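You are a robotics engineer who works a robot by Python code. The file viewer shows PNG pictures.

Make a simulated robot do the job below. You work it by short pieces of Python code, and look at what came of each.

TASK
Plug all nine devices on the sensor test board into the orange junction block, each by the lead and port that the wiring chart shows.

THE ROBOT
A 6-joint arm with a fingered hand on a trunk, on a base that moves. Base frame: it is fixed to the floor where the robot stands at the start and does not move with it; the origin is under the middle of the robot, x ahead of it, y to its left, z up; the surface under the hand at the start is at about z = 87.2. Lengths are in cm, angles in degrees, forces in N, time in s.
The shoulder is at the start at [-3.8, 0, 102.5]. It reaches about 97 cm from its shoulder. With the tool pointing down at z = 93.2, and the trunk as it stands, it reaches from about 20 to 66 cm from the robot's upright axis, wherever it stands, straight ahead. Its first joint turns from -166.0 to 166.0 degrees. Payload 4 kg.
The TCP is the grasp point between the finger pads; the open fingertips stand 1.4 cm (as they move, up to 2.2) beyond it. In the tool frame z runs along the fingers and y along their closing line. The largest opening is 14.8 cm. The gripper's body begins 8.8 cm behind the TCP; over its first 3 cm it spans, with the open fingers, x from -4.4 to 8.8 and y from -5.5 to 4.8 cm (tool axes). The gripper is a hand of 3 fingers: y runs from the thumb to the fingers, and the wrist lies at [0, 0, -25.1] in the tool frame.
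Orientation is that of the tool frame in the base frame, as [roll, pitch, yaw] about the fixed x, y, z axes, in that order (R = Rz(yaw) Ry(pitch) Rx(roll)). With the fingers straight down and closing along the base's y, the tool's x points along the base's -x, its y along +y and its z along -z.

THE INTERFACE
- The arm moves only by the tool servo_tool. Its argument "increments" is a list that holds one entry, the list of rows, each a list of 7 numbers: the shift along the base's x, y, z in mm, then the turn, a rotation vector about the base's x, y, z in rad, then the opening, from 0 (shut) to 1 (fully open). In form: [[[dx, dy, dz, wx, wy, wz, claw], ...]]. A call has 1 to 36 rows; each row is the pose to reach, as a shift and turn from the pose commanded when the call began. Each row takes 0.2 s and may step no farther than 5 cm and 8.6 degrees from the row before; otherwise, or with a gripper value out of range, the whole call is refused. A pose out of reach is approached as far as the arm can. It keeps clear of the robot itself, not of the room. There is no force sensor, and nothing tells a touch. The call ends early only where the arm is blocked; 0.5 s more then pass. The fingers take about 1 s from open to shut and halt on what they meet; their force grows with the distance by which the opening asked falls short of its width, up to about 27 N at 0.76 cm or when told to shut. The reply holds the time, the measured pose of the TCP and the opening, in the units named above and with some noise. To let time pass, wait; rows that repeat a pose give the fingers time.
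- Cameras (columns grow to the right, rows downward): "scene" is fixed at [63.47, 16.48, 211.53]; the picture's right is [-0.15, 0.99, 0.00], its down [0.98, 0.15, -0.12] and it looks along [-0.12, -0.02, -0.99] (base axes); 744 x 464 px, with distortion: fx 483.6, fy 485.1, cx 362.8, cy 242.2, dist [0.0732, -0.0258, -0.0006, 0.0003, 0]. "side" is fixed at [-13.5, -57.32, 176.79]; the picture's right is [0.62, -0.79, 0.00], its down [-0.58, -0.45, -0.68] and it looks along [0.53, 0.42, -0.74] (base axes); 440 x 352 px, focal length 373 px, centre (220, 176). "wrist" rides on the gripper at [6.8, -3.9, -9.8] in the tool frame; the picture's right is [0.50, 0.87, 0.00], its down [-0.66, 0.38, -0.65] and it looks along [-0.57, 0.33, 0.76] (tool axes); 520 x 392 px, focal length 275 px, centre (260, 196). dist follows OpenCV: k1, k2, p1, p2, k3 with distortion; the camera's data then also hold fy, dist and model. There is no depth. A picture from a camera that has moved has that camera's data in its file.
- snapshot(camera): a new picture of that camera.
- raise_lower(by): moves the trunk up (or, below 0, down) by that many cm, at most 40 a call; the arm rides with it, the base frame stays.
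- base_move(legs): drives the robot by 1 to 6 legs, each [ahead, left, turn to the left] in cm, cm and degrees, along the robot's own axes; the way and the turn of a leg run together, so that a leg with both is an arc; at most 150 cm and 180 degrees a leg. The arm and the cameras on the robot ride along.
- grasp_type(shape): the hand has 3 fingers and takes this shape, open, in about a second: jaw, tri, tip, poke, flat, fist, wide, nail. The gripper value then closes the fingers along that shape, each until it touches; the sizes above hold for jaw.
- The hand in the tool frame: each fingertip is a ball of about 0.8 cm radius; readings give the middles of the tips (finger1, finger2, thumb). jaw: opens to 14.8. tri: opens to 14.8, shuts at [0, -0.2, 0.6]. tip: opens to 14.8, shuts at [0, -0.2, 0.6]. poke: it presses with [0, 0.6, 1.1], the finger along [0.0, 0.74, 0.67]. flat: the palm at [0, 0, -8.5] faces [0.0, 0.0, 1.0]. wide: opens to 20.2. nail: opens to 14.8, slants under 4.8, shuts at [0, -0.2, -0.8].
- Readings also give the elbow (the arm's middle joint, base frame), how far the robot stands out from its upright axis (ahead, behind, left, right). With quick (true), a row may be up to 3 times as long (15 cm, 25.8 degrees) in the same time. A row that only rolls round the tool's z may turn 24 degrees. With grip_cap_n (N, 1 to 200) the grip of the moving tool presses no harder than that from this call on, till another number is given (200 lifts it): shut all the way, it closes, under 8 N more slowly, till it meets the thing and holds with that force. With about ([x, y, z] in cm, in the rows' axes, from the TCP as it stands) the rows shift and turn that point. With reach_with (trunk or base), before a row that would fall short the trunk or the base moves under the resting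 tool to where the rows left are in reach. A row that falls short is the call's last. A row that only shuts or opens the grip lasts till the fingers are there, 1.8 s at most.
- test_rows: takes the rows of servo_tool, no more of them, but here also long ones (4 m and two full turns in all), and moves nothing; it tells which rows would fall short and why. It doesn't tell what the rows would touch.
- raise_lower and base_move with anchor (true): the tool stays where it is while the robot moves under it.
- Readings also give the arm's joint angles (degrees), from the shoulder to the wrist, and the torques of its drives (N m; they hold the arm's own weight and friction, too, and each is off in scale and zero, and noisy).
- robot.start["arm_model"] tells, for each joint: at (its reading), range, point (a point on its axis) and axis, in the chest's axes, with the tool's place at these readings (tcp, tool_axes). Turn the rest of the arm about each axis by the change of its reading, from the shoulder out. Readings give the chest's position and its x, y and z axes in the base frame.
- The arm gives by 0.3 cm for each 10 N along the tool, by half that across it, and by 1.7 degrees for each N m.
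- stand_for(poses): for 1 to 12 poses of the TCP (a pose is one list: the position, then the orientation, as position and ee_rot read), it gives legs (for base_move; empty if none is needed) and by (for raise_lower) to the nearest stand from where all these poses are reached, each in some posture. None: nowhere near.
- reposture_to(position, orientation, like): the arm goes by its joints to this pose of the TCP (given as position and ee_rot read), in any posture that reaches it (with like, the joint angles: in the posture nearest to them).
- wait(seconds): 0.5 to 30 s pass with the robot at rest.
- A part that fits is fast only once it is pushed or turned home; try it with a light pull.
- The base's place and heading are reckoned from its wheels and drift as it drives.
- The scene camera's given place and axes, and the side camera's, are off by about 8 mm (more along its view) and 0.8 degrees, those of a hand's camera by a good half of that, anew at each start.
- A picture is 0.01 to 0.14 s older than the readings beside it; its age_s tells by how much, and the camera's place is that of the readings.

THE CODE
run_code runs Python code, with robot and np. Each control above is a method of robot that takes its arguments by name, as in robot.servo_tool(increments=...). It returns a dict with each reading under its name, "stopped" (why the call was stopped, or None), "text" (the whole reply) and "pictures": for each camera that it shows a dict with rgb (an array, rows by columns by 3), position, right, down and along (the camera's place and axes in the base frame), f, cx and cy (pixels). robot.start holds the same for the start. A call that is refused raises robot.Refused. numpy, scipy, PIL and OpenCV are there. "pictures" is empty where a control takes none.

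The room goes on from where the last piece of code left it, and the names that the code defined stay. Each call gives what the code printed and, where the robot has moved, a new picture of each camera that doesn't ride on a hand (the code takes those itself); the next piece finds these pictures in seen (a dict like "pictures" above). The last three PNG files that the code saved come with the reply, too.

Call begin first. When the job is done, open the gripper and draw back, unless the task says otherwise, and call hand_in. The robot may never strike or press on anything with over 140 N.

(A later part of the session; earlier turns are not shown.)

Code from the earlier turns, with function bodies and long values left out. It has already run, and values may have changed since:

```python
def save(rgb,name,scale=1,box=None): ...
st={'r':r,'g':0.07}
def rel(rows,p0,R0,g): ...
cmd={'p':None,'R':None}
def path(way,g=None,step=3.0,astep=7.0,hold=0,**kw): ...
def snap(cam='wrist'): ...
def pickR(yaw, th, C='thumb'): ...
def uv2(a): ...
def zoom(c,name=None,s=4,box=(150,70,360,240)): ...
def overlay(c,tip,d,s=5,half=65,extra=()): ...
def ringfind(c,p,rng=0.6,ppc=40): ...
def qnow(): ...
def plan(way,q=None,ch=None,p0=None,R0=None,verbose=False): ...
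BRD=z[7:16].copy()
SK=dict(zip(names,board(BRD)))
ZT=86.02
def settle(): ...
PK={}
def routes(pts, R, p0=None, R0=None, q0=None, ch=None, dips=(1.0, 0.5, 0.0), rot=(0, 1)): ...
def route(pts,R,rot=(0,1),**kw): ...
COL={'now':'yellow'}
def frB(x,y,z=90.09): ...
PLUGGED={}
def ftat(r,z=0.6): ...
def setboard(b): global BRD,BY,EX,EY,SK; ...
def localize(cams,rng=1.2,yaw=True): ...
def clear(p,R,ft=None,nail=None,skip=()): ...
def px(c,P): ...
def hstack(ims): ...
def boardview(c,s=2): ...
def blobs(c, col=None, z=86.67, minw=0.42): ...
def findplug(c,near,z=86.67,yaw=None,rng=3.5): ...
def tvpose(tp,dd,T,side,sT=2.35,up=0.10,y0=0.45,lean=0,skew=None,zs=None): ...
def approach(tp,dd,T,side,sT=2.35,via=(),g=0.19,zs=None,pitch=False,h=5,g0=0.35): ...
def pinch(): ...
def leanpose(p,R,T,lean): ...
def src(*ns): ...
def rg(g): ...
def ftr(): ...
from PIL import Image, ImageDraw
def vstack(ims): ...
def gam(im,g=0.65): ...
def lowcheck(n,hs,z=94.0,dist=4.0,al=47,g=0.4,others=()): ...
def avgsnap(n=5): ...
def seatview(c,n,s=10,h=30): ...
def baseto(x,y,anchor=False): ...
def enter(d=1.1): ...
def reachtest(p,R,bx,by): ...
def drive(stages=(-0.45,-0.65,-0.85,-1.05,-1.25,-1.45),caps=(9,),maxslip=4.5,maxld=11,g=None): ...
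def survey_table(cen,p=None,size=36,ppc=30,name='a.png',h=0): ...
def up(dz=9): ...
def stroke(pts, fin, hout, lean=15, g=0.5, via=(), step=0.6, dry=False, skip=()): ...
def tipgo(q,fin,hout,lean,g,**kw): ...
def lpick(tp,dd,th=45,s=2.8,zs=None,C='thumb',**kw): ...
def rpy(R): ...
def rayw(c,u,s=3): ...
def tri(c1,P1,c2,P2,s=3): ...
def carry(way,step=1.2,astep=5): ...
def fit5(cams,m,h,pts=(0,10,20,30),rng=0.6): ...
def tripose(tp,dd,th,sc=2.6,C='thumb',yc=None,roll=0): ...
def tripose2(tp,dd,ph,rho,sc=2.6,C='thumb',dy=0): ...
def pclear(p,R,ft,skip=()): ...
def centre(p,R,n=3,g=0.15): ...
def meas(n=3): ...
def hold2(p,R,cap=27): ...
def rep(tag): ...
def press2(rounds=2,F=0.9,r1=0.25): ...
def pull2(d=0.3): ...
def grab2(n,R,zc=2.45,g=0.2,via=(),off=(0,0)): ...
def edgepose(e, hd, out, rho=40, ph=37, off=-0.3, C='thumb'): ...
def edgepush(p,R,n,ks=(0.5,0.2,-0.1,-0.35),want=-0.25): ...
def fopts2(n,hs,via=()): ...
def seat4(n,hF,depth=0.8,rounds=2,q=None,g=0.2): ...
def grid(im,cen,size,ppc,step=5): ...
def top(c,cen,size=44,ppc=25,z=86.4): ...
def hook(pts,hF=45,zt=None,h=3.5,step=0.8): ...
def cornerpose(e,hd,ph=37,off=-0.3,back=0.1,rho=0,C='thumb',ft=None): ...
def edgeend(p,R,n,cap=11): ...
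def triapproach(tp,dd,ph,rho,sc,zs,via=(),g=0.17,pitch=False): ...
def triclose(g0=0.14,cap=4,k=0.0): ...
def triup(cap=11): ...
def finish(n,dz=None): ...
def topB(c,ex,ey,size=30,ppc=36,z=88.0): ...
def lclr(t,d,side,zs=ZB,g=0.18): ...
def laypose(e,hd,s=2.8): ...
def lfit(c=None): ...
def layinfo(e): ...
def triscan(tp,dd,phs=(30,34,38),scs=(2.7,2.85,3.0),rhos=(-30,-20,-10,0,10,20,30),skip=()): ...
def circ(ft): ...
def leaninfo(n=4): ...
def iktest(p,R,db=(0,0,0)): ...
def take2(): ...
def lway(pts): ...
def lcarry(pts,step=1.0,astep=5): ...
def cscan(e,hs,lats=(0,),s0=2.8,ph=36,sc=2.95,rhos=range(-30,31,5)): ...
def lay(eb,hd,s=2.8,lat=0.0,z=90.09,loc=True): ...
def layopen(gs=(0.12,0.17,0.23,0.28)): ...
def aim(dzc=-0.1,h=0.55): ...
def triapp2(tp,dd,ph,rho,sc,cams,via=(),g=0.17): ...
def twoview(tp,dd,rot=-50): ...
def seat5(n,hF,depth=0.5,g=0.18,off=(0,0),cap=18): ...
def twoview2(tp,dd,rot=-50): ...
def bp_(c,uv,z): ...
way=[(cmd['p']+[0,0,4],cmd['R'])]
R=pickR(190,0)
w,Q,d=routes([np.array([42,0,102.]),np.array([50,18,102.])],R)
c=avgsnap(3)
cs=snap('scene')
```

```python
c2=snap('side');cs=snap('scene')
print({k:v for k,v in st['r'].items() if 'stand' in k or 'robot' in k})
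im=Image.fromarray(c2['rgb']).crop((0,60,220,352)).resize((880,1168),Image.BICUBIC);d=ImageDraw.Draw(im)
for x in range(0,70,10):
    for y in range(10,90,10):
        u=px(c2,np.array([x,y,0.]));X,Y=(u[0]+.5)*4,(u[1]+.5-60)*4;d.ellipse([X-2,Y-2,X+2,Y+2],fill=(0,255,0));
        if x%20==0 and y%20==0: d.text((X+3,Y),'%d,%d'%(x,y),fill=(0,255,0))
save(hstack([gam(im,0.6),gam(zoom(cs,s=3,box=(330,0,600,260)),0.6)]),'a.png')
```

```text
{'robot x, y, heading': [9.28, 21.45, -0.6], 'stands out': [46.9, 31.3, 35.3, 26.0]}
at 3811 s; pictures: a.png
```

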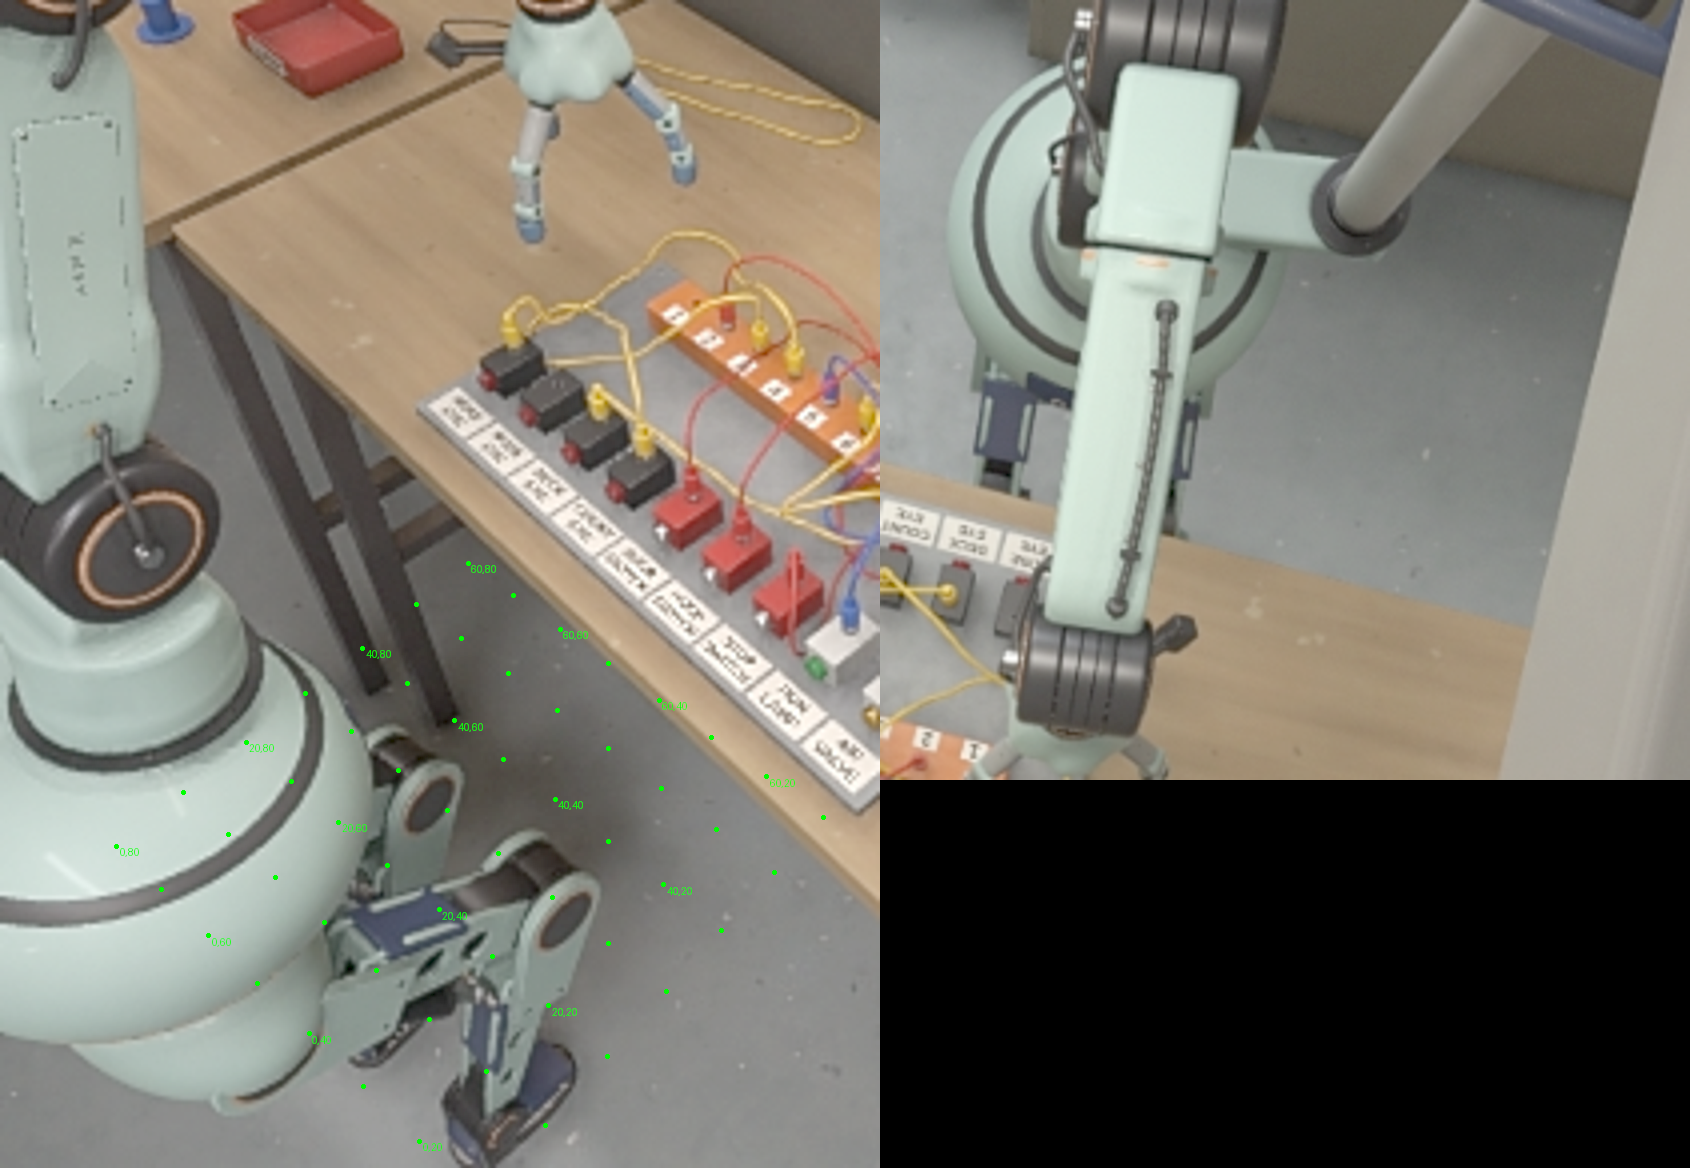

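```python
for xy in ((10.0,27.5),(11.0,33.5)):
    t0=st['r']['time'] if 'time' in st['r'] else None
    baseto(*xy);print([ (k,v) for k,v in st['r'].items() if 'time' in k or k=='t'],t0)
```

```text
[10.26, 27.4, -0.5] [50.67, 25.99, 103.14] None
[] None
[10.43, 33.74, -0.6] [51.4, 32.11, 102.97] None
[] None
at 3814 s; pictures: scene, side
```

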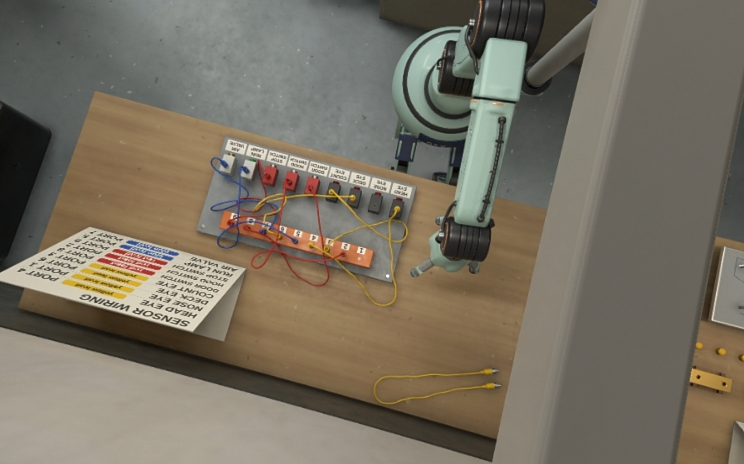

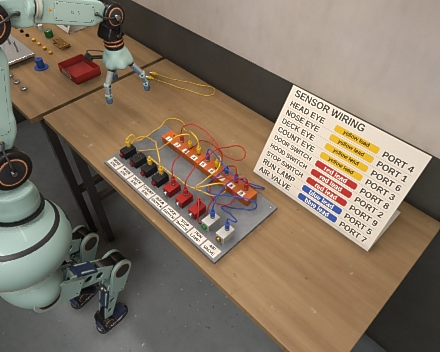

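```python
baseto(12.3,39.0)
print(st['r']['text'][:200])
for xy in ((75.5,50),(79,51)):
    tp=np.array([xy[0],xy[1]+2.3,86.67]);dd=uv2(103)
    for side in (1,-1):
        p,R=tvpose(tp,dd,'thumb',side,2.35,zs=ZT)
        w,Q,d=routes([p+[0,0,5],p],R);print(xy,side,p,Q[-1].round() if w else Q)
```

```text
[12.6, 39.41, -0.8] [53.09, 37.4, 103.01] None
clock: 3815.1
position: [53.09, 37.4, 103.01]
ee_rot: [179.8, 0.0, 99.9]
grip_width: 13.33
shape: tip
fingertips: [[6.54, 3.7, 0.63], [-6.51, 3.71, 0.54], [-0.01, -7.55, 0.68]]
joint angles: [1.3, 0.6
(75.5, 50) 1 [76.48 50.03 87.37] [-11.  49.  46.  -2.  75.   7.]
(75.5, 50) -1 [75.61 49.83 87.37] [-11.  47.  50.  -2.  72. 167.]
(79, 51) 1 [79.98 51.03 87.37] ['reach', 'reach', 'reach', 'limit [  -7.35   26.91   71.34   -1.44   70.9  -176.45]', 'limit [  -7.35   26.94   71.28   -1.45   70.98 -176.45]', 'limit [  -7.35   26.98   71.21   -1.45   71.06 -176.44]']
(79, 51) -1 [79.11 50.83 87.37] ['reach', 'reach', 'reach', 'reach', 'reach', 'reach']
at 3815 s; pictures: scene, side
```

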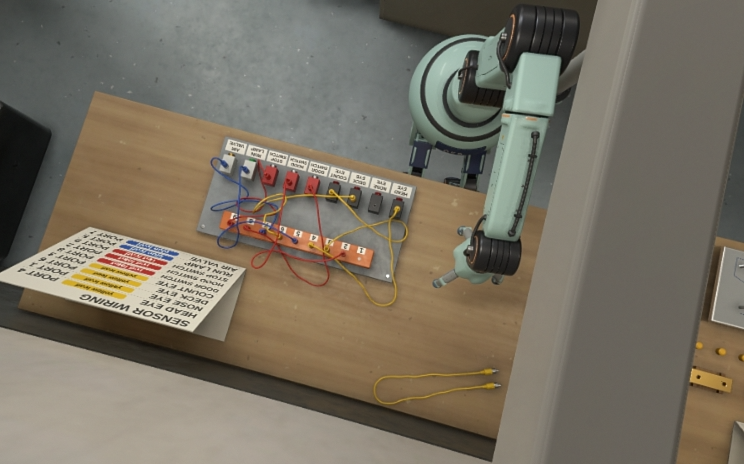

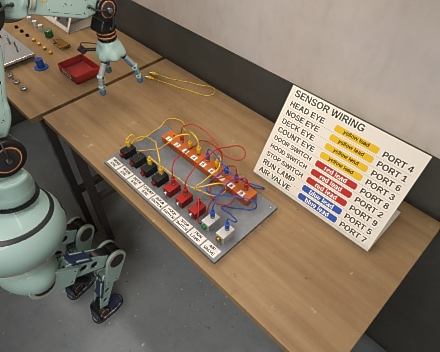

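```python
COL['now']='yellow'
route([np.array([72,47,95.])],pickR(193,0),g=0.6);settle();c=avgsnap(3)
print([(b[0].round(1)) for b in blobs(c,None,86.67)])
tp,dd=findplug(c,(75.5,50),yaw=103,rng=2.0)
tpF,ddF=findplug(c,(79,51),yaw=100,rng=2.0)
save(hstack([overlay(c,tp,dd,s=4,half=60),overlay(c,tpF,ddF,s=4,half=60),gam(zoom(c,s=2,box=(0,0,520,392)))]),'a.png')
```

```text
[array([77.8, 48.1, 86.7]), array([81.1, 48.9, 86.7])]
Traceback (most recent call last):
  File "code544", line 4, in <module>
    tp,dd=findplug(c,(75.5,50),yaw=103,rng=2.0)
          ~~~~~~~~^^^^^^^^^^^^^^^^^^^^^^^^^^^^^
  File "code136", line 15, in findplug
    m=B[0][0];fun=lambda x:(np.array([x[0],x[1],z])+2.7*uv2(x[2]*20),uv2(x[2]*20))
      ~^^^
IndexError: list index out of range
at 3818 s; pictures: scene, side
```

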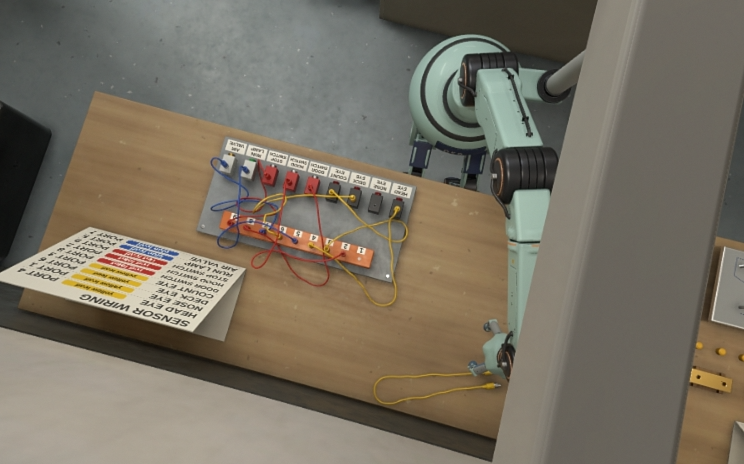

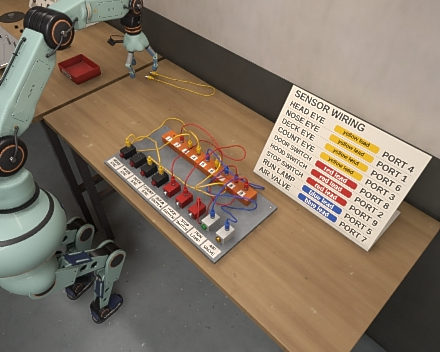

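```python
tp,dd=findplug(c,(77.8,48.1),yaw=103,rng=1.5)
tpF,ddF=findplug(c,(81.1,48.9),yaw=100,rng=1.5)
save(hstack([overlay(c,tp,dd,s=4,half=60),overlay(c,tpF,ddF,s=4,half=60),gam(zoom(c,s=2,box=(0,0,520,392)))]),'a.png')
p,R=tvpose(tp,dd,'thumb',1,2.35,zs=ZT);print(p)
for h in (5,3,2,0):
    print(h,plan([(p+[0,0,h],R)])[0],plan([(p+[0,0,h],R)])[1][-1].round())
print(robot.test_rows(increments=[rel([(p+[0,0,4],R),(p,R)],cmd['p'],cmd['R'],0.3)])['text'][:600])
```

```text
plug [77.03 51.13 86.67] 103.5 0.76
plug [80.44 51.93 86.67] 102.9 0.8
[78.03 48.88 87.37]
5 None [-10.  53.  30.  -2.  87.   5.]
3 None [-9. 53. 34. -2. 83.  5.]
2 None [-9. 53. 35. -2. 82.  5.]
0 None [-9. 53. 38. -2. 79.  5.]
every row is in reach
fingertips at the last pose, as now bent (base frame): [[80.5, 53.5, 86.8], [81.1, 44.5, 86.8], [72.9, 48.5, 86.8]]
at 3818 s; pictures: scene, side, a.png
```

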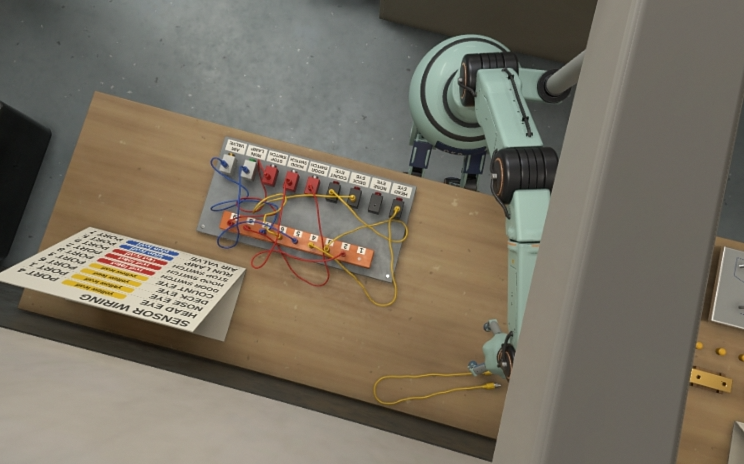

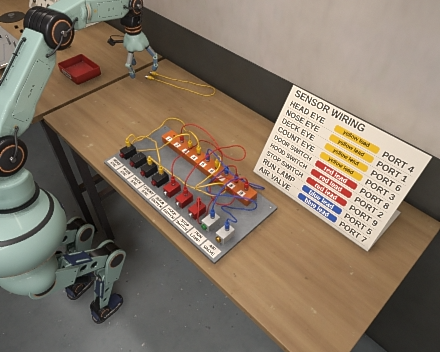

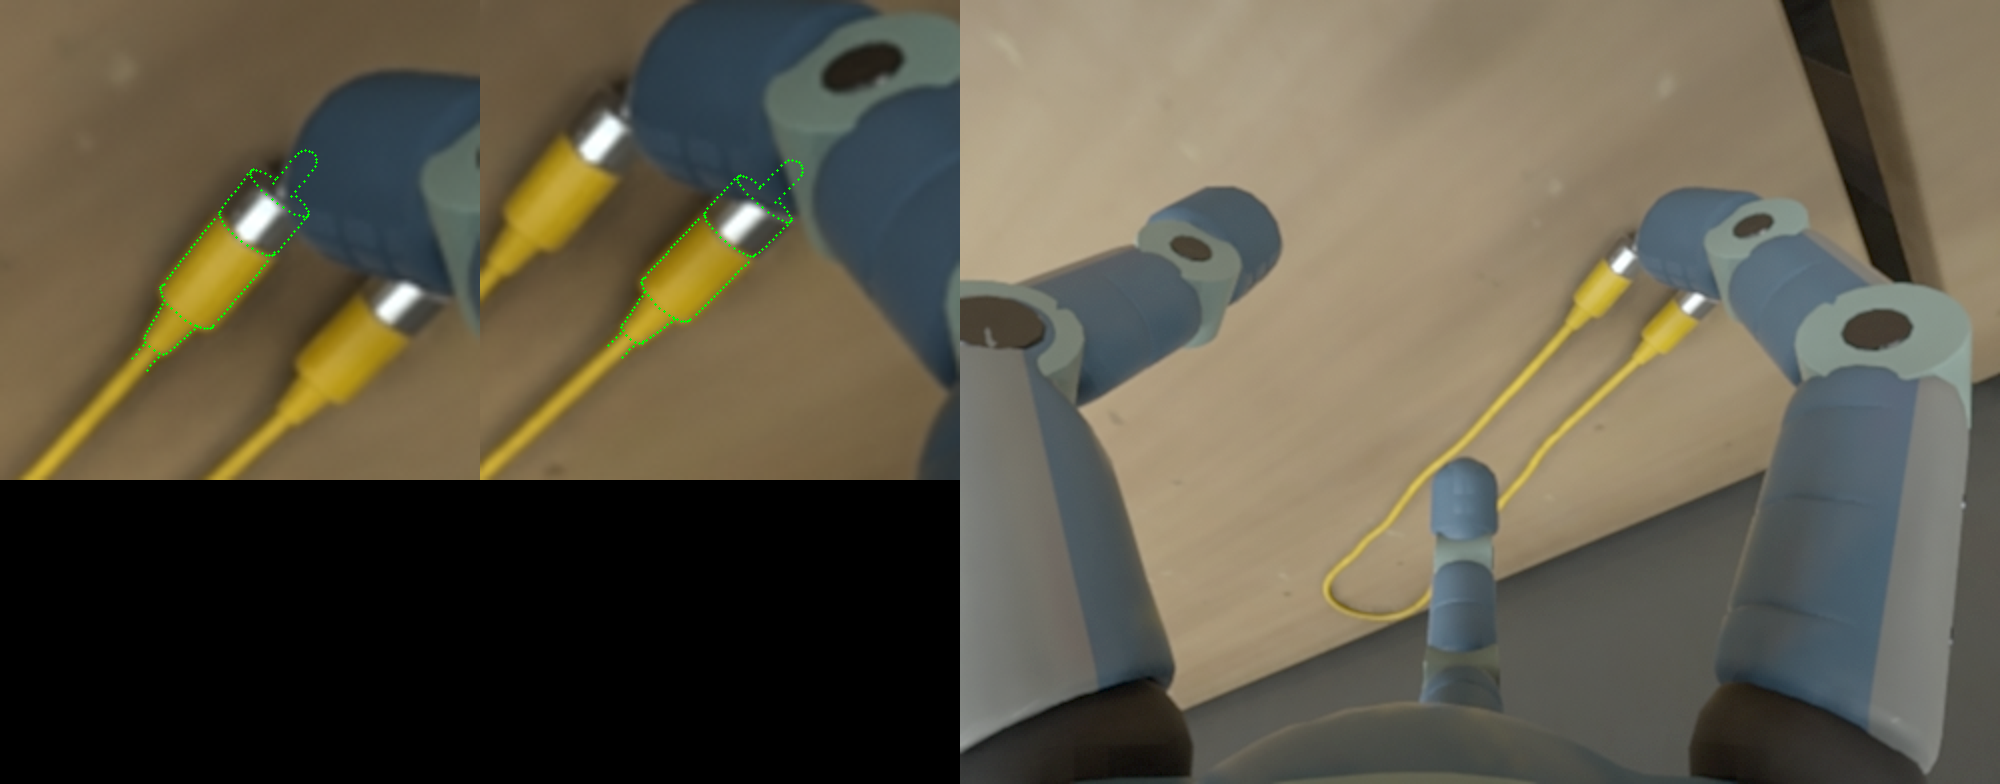

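```python
def stagetest(eb,hds,phs=(40,),rhos=(0,),s=2.9,sc=2.9,q0=None):
    e=frB(eb[0],eb[1],90.09)
    for hd in hds:
        d=uv2(hd);t=e+s*d+[0,0,0.65]
        for ph in phs:
            for rho in rhos:
                p,R=tripose2(t,d,ph,rho,sc);w,Q,dist=routes([np.r_[p[:2],97.],p+[0,0,3],p],R)
                print(hd,ph,rho,clear(p,R,ftat(1.35))[:2],clear(p,R,ftat(rg(0.15)))[:2],Q[-1].round() if w else 'no route')
print(PLUGGED.keys(),SK['p1'],SK['NOSE'])
stagetest((1.45,19.85),(195,205,215,225,235),phs=(42,))
stagetest((-12.8,18.6),(170,180,190,200,210),phs=(40,),rhos=(-10,0,20))
```

```text
dict_keys(['AIR', 'p7', 'p9', 'p6', 'DECK', 'STOP', 'p3', 'p8', 'p5', 'RUN', 'COUNT', 'DOOR', 'p4', 'HEAD', 'p2', 'HOOD']) [53.23 13.09 90.09] [39.14 15.53 90.09]
195 42 0 (-0.15, 'block') (0.14, 'block') [ 15.  48.  56. -21. 107. -31.]
205 42 0 (-0.0, 'block') (0.36, 'block') [ 13.  44.  63. -26. 101. -35.]
215 42 0 (0.13, 'block') (0.55, 'block') [ 11.  40.  71. -31.  94. -39.]
225 42 0 (0.04, 'block') (0.42, 'block') [  9.  36.  78. -36.  87. -42.]
235 42 0 (-0.11, 'block') (0.21, 'block') [  7.  33.  86. -41.  80. -45.]
170 40 -10 (-0.62, 'NOSE') (-0.47, 'NOSE') [ 29.  35.  85.  -5. 100. -25.]
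170 40 0 (-0.48, 'NOSE') (-0.47, 'NOSE') [ 27.  34.  87. -10.  97. -16.]
170 40 20 (-0.09, 'NOSE') (-0.06, 'NOSE') [ 21.  32.  91. -19.  95.   4.]
180 40 -10 (-0.45, 'NOSE') (-0.21, 'NOSE') [ 26.  34.  87. -11.  98. -30.]
180 40 0 (-0.35, 'NOSE') (-0.19, 'NOSE') [ 23.  32.  90. -15.  94. -20.]
180 40 20 (-0.01, 'NOSE') (0.11, 'NOSE') [ 17.  30.  95. -24.  91.   0.]
190 40 -10 (-0.27, 'NOSE') (-0.06, 'HEAD') [ 23.  32.  90. -16.  94. -34.]
190 40 0 (-0.19, 'NOSE') (-0.35, 'HEAD') [ 20.  30.  94. -20.  91. -24.]
190 40 20 (0.02, 'HEAD') (-0.24, 'HEAD') [ 14.  27. 100. -30.  86.  -2.]
200 40 -10 (-0.11, 'NOSE') (-0.18, 'HEAD') [ 19.  30.  94. -21.  91. -37.]
200 40 0 (-0.12, 'HEAD') (-0.56, 'HEAD') [ 17.  27.  98. -25.  87. -27.]
200 40 20 (-0.44, 'HEAD') (-0.53, 'HEAD') [ 11.  24. 106. -35.  81.  -4.]
210 40 -10 (0.01, 'plug HEAD') (-0.27, 'plug HEAD') [ 16.  27.  99. -27.  86. -40.]
210 40 0 (-0.26, 'HEAD') (-0.55, 'HEAD') [ 14.  25. 103. -31.  82. -30.]
210 40 20 (-0.96, 'HEAD') (-1.05, 'HEAD') [  9.  21. 112. -41.  76.  -5.]
at 3818 s; pictures: none, as the robot has not moved
```

```python
im=approach(tp,dd,'thumb',+1,sT=2.35,g=0.19,g0=0.35,h=4)
save(hstack([im,gam(zoom(PK['low'],s=2,box=(0,0,520,392)))]),'a.png');print(qnow().round())
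```

```text
4cm [77.03 51.1  86.67] 103.1 -0.0 0.76
2.0 [77.03 51.21 86.67] 102.4 -0.0 0.73 off [-0.02  0.1   0.  ] (29.92, 'board', 19)
0.4 [77.05 51.06 86.67] 103.3 -0.0 0.72 off [ 0.06 -0.14  0.  ] (29.76, 'board', 19)
[-9. 53. 37. -2. 79.  6.]
at 3823 s; pictures: scene, side, a.png
```

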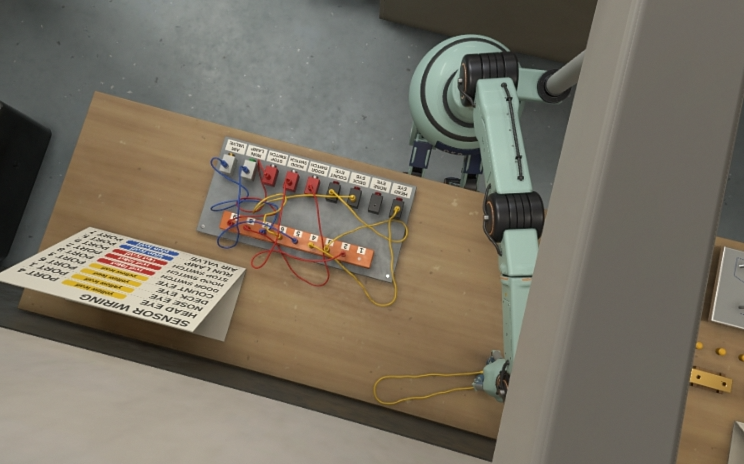

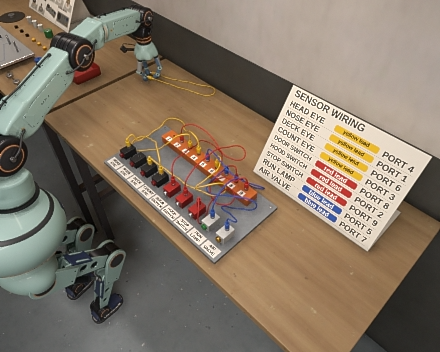

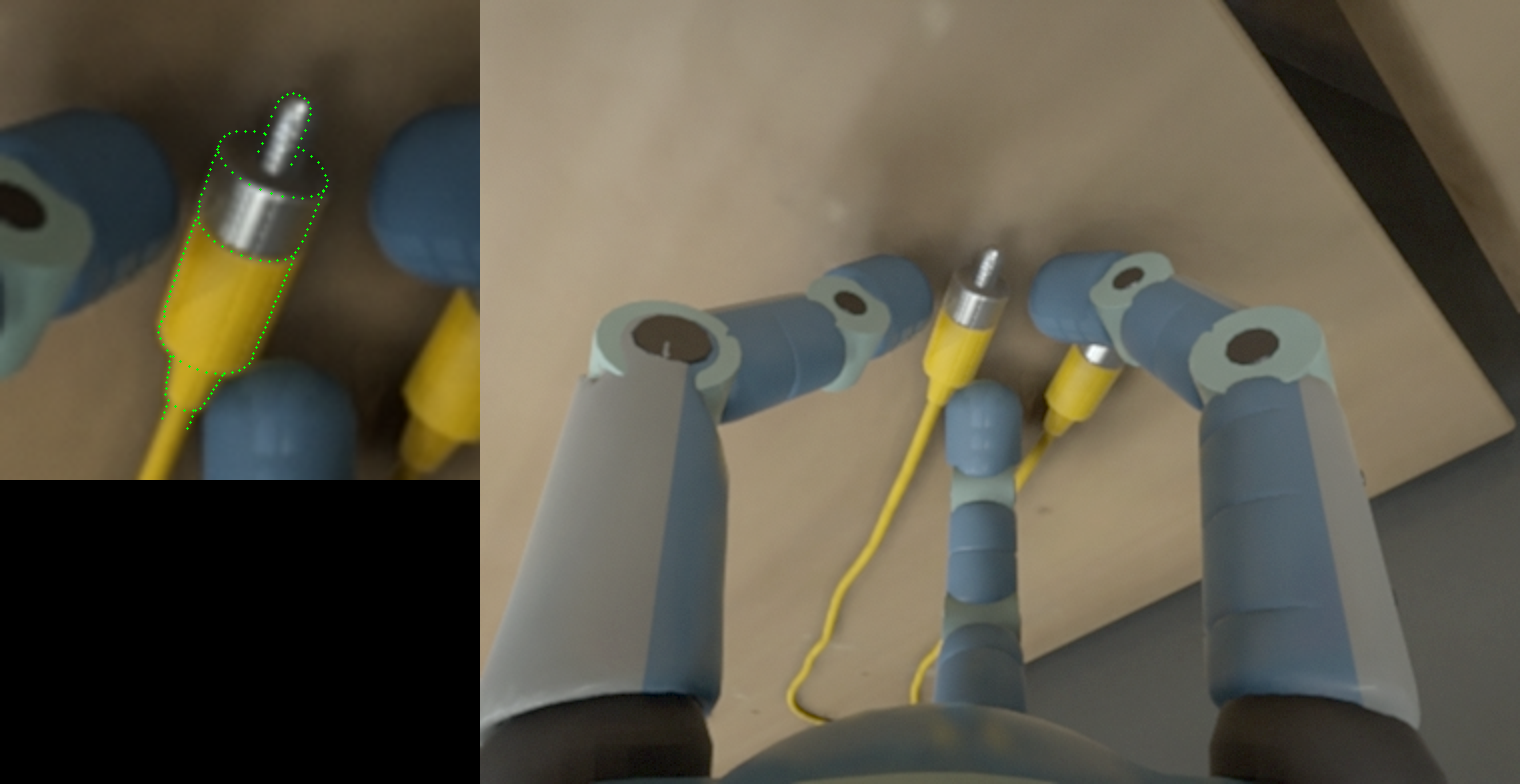

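```python
p1_,R1_=leanpose(PK['p'],PK['R'],'thumb',6);b,Q=plan([(p1_,R1_),(PK['p']+[0,0,2],PK['R'])]);print(b,Q.round()[[0,-1]])
if not b: save(take2(),'a.png')
```

```text
None [[-10.  46.  52.  -3.  65.   6.]
 [ -9.  53.  35.  -2.  81.   5.]]
press 0.27 0.55 cap2 [ 1.23  0.67 -1.42  0.78 -0.02 -1.82] cap [ 1.05  0.6  -1.25  0.78 -0.03 -1.63]
hfit tip [ 2.5  -0.88  1.36] dir [ 0.99 -0.14  0.07] phi 85.9 score 0.69 dist [1.48 1.29 1.35] s [1.7  3.96 2.39]
U-T offset 0.68 (T 2.39 U 1.70 L 3.96) pinch s 2.04 off 0.72 gap 2.53
hfit tip [ 2.48 -0.87  1.39] dir [ 0.99 -0.14  0.08] phi 85.6 score 0.70 dist [1.49 1.28 1.36] s [1.69 3.95 2.38]
(np.float64(2.0314798624093093), np.float64(0.7464678008693114), np.float64(2.5258859831750127))
at 3830 s; pictures: scene, side, a.png
```

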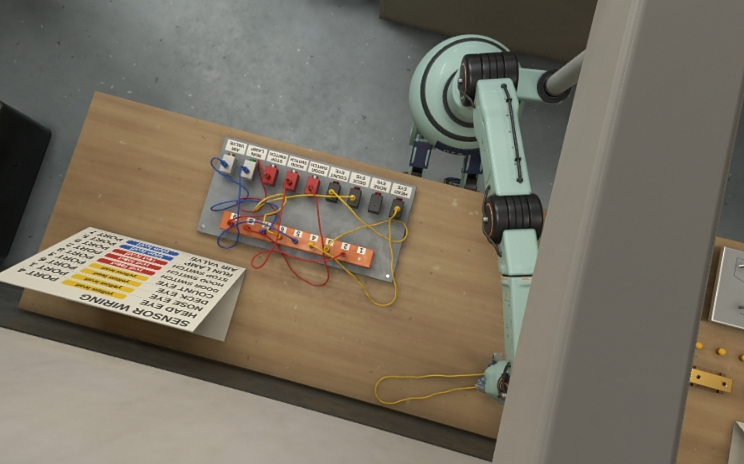

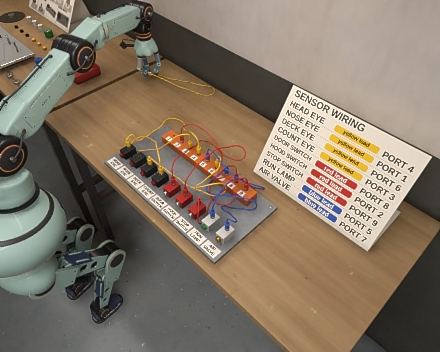

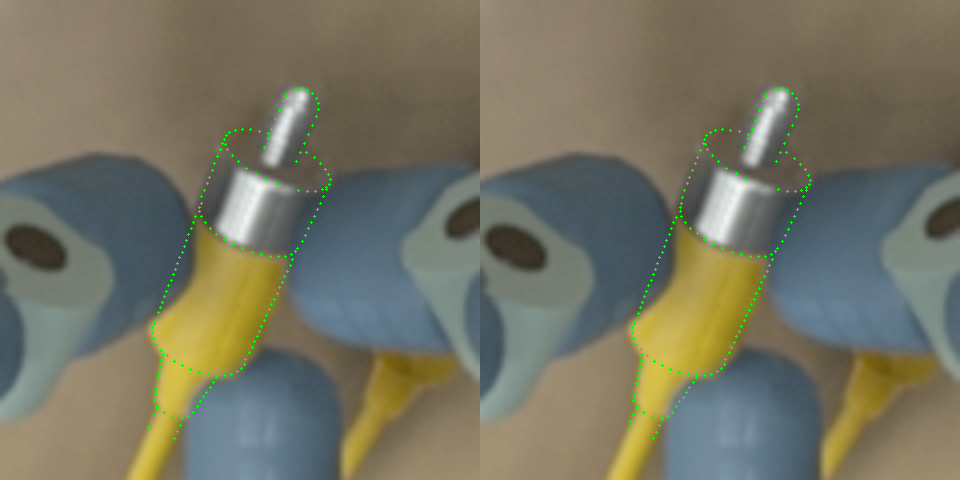

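```python
im=lcarry([(73.5,47,88.3,115),(68,42.5,88.3,133),(62.5,35.5,88.8,158)])
save(im,'a.png');print(ftr(),pinch())
```

```text
None [  3.  22.  92.   1.  55. -64.] [(26.11, 'board'), (19.23, 'board'), (11.24, 'board')]
hfit tip [ 2.47 -0.85  1.46] dir [ 0.99 -0.14  0.07] phi 86.1 score 0.69 dist [1.52 1.3  1.42] s [1.67 3.94 2.35]
hfit tip [ 2.46 -0.82  1.5 ] dir [ 0.99 -0.15  0.06] phi 86.6 score 0.64 dist [1.52 1.37 1.5 ] s [1.67 3.95 2.32]
hfit tip [ 2.46 -0.88  1.54] dir [ 0.98 -0.16  0.08] phi 85.5 score 0.68 dist [1.57 1.39 1.47] s [1.71 4.02 2.34]
[1.21 1.49 1.71] (np.float64(2.0245226114073285), np.float64(0.8951228913271944), np.float64(2.5258859831750127))
at 3836 s; pictures: scene, side, a.png
```

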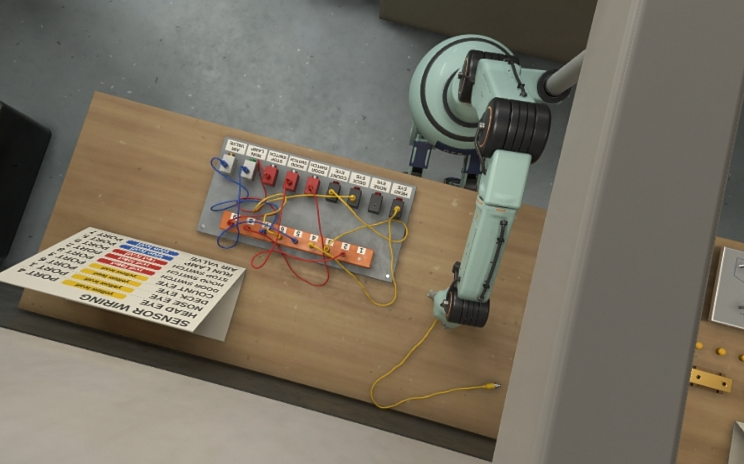

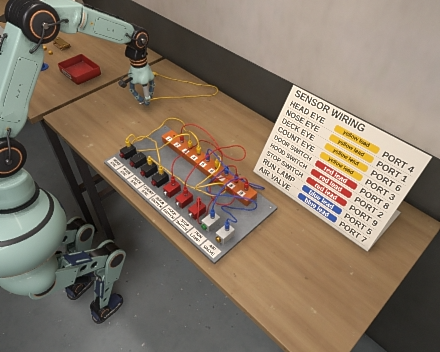

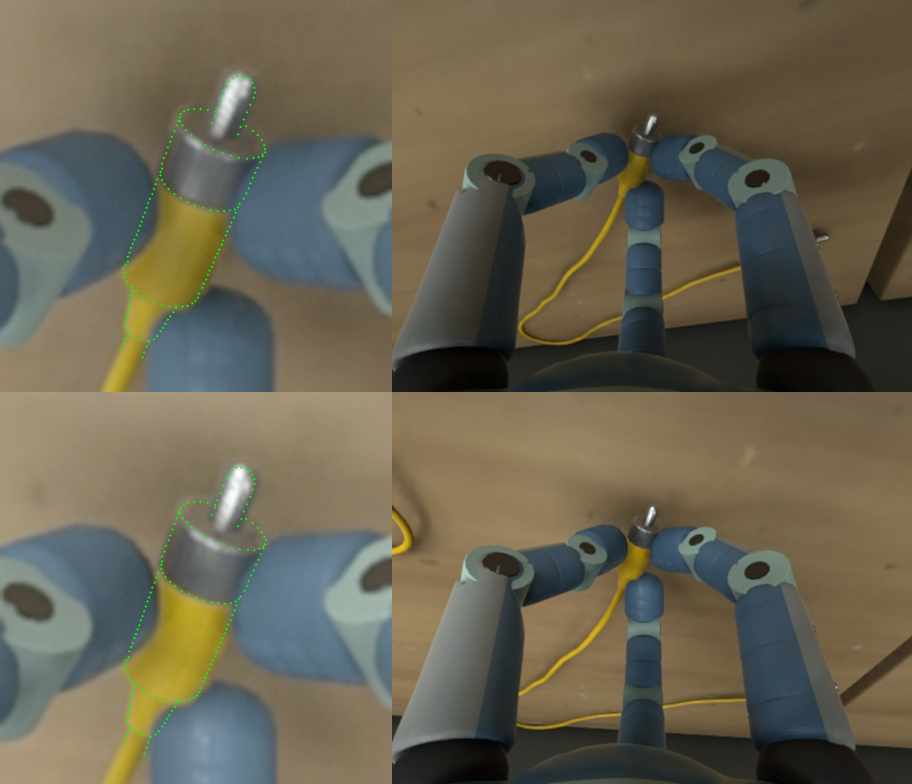

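```python
e=frB(1.45,19.85,90.09);print(e)
im=lcarry([(58.5,32,91,165),(55.8,26,93,180),(55.3,20.5,93,197),(e[0]-0.2,e[1],92.6,212)])
save(im,'a.png');print(ftr(),pinch())
```

```text
[55.12 15.89 90.09]
None [  27.   17.   96.    6.   58. -144.] [(8.93, 'board'), (6.47, 'board'), (4.23, 'block'), (2.56, 'block')]
hfit tip [ 2.54 -0.94  1.4 ] dir [ 0.98 -0.17  0.05] phi 87.2 score 0.70 dist [1.53 1.42 1.4 ] s [1.77 4.09 2.38]
hfit tip [ 2.54 -0.95  1.43] dir [ 0.98 -0.17  0.05] phi 87.1 score 0.71 dist [1.55 1.42 1.42] s [1.78 4.1  2.38]
hfit tip [ 2.6  -0.86  1.34] dir [ 0.99 -0.14  0.04] phi 87.4 score 0.66 dist [1.46 1.34 1.4 ] s [1.78 4.1  2.46]
hfit tip [ 2.68 -1.04  1.17] dir [ 0.98 -0.18  0.02] phi 88.7 score 0.74 dist [1.48 1.42 1.28] s [1.91 4.22 2.5 ]
[1.21 1.46 1.71] (np.float64(2.2040930538903436), np.float64(0.6288488161298342), np.float64(2.5258859831750127))
at 3843 s; pictures: scene, side, a.png
```

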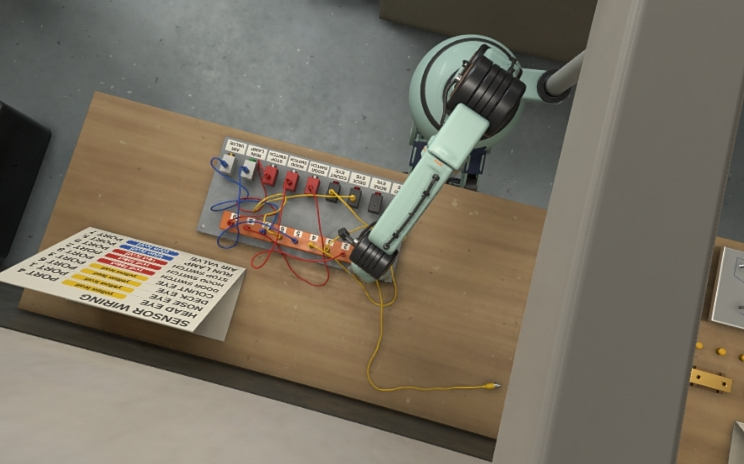

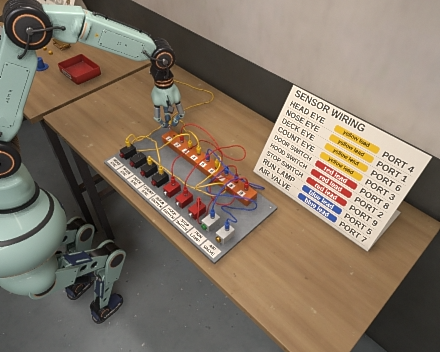

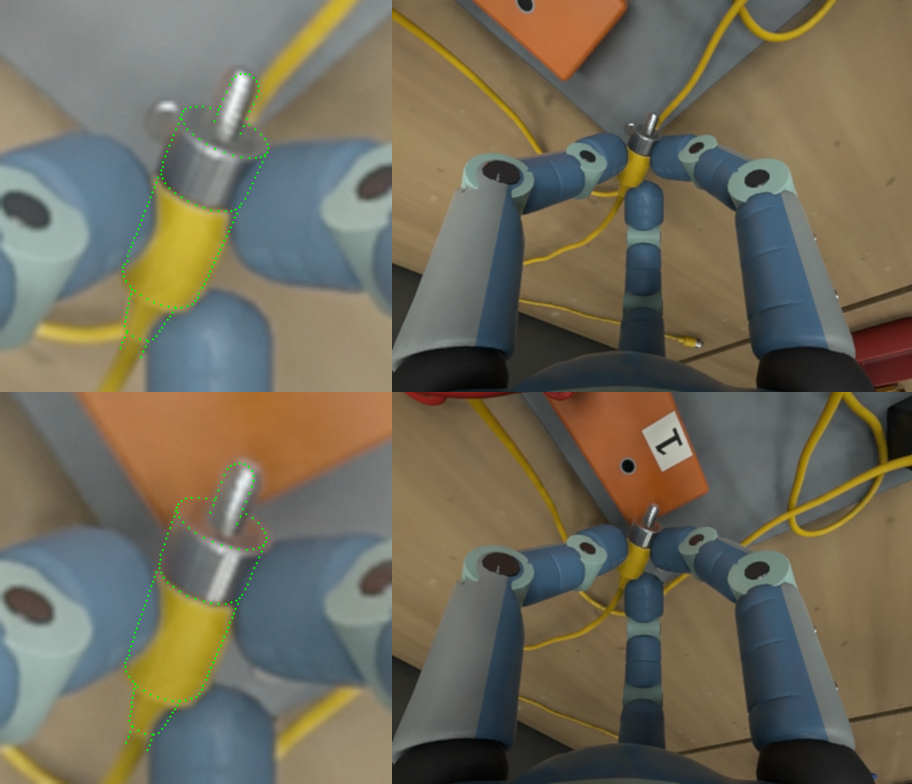

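```python
def loc1(c,n,rng=1.5):
    q,s=ringfind(c,SK[n],rng);print(n,q-SK[n],round(s,2))
    if s>1.2:
        b=BRD.copy();b[:2]+=(q-SK[n])[:2];setboard(b)
c=avgsnap(3);loc1(c,'p1');loc1(c,'p1',0.4);save(boardview(c,3),'a.png')
```

```text
p1 [0.   0.07 0.  ] 1.69
p1 [-0.  0.  0.] 1.67
at 3843 s; pictures: a.png
```

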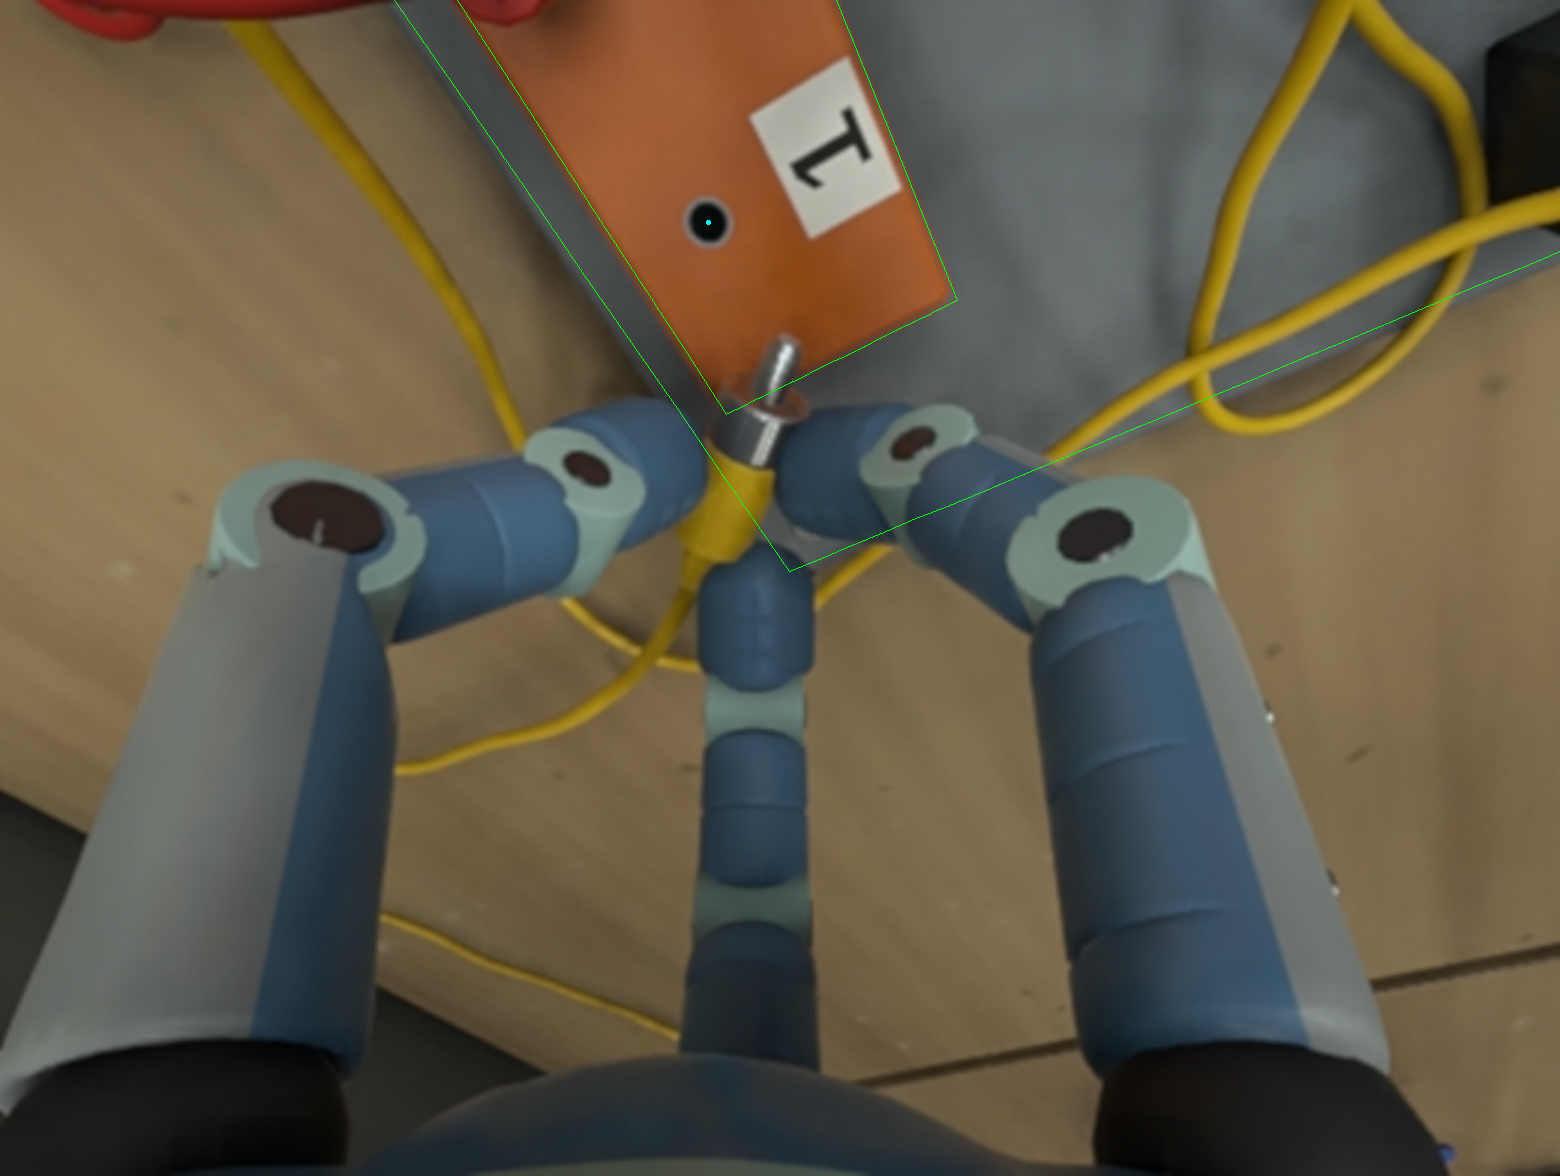

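```python
im=lay((1.45,19.85),214,s=3.0,lat=0.0,loc=False);save(im,'a.png');print(qnow().round())
```

```text
hfit tip [ 2.69 -1.05  1.16] dir [ 0.98 -0.18  0.03] phi 88.1 score 0.74 dist [1.47 1.41 1.27] s [1.93 4.24 2.51]
hfit tip [ 2.68 -1.05  1.16] dir [ 0.98 -0.18  0.03] phi 88.1 score 0.74 dist [1.47 1.41 1.27] s [1.93 4.23 2.51]
hfit tip [ 2.68 -1.04  1.17] dir [ 0.98 -0.18  0.03] phi 88.5 score 0.74 dist [1.47 1.41 1.28] s [1.92 4.22 2.5 ]
[54.74 16.37 91.76] (0.41, 'block', 14)
err [0.24 0.06 0.12] corner at s 2.74 lateral -0.09 (left +) axis z 91.27
err [0.15 0.15 0.19] corner at s 2.97 lateral 0.10 (left +) axis z 90.88
[  27.   18.   98.    6.   54. -144.]
at 3847 s; pictures: scene, side, a.png
```

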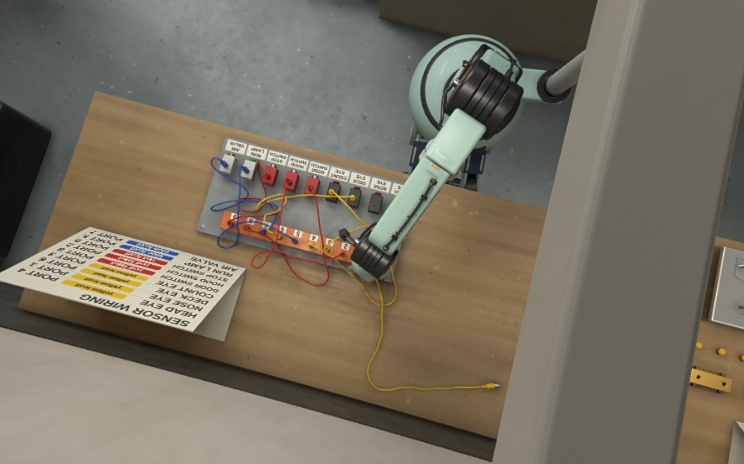

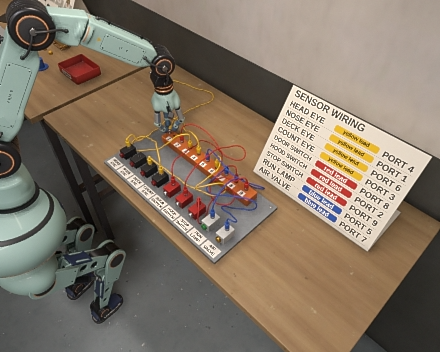

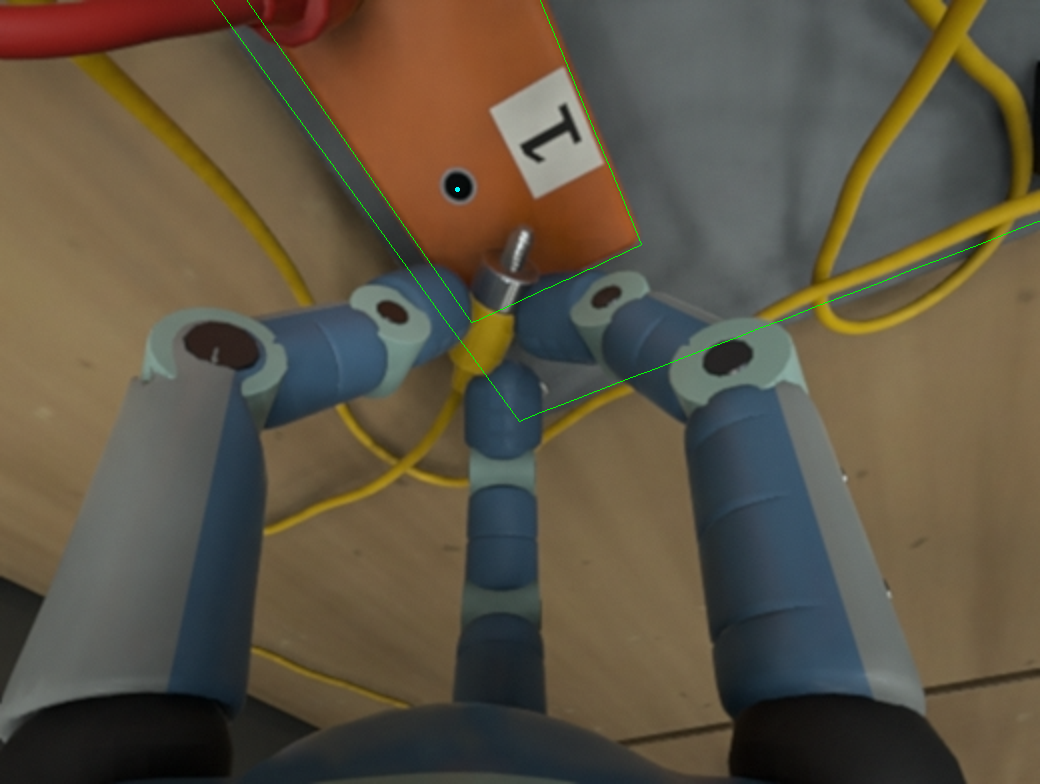

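```python
tp,dd,im=layopen();save(im,'a.png')
```

```text
[ 0.13 19.12 90.75] -160.0 0.32 corner s 1.51 lat -0.01
at 3851 s; pictures: scene, side, a.png
```

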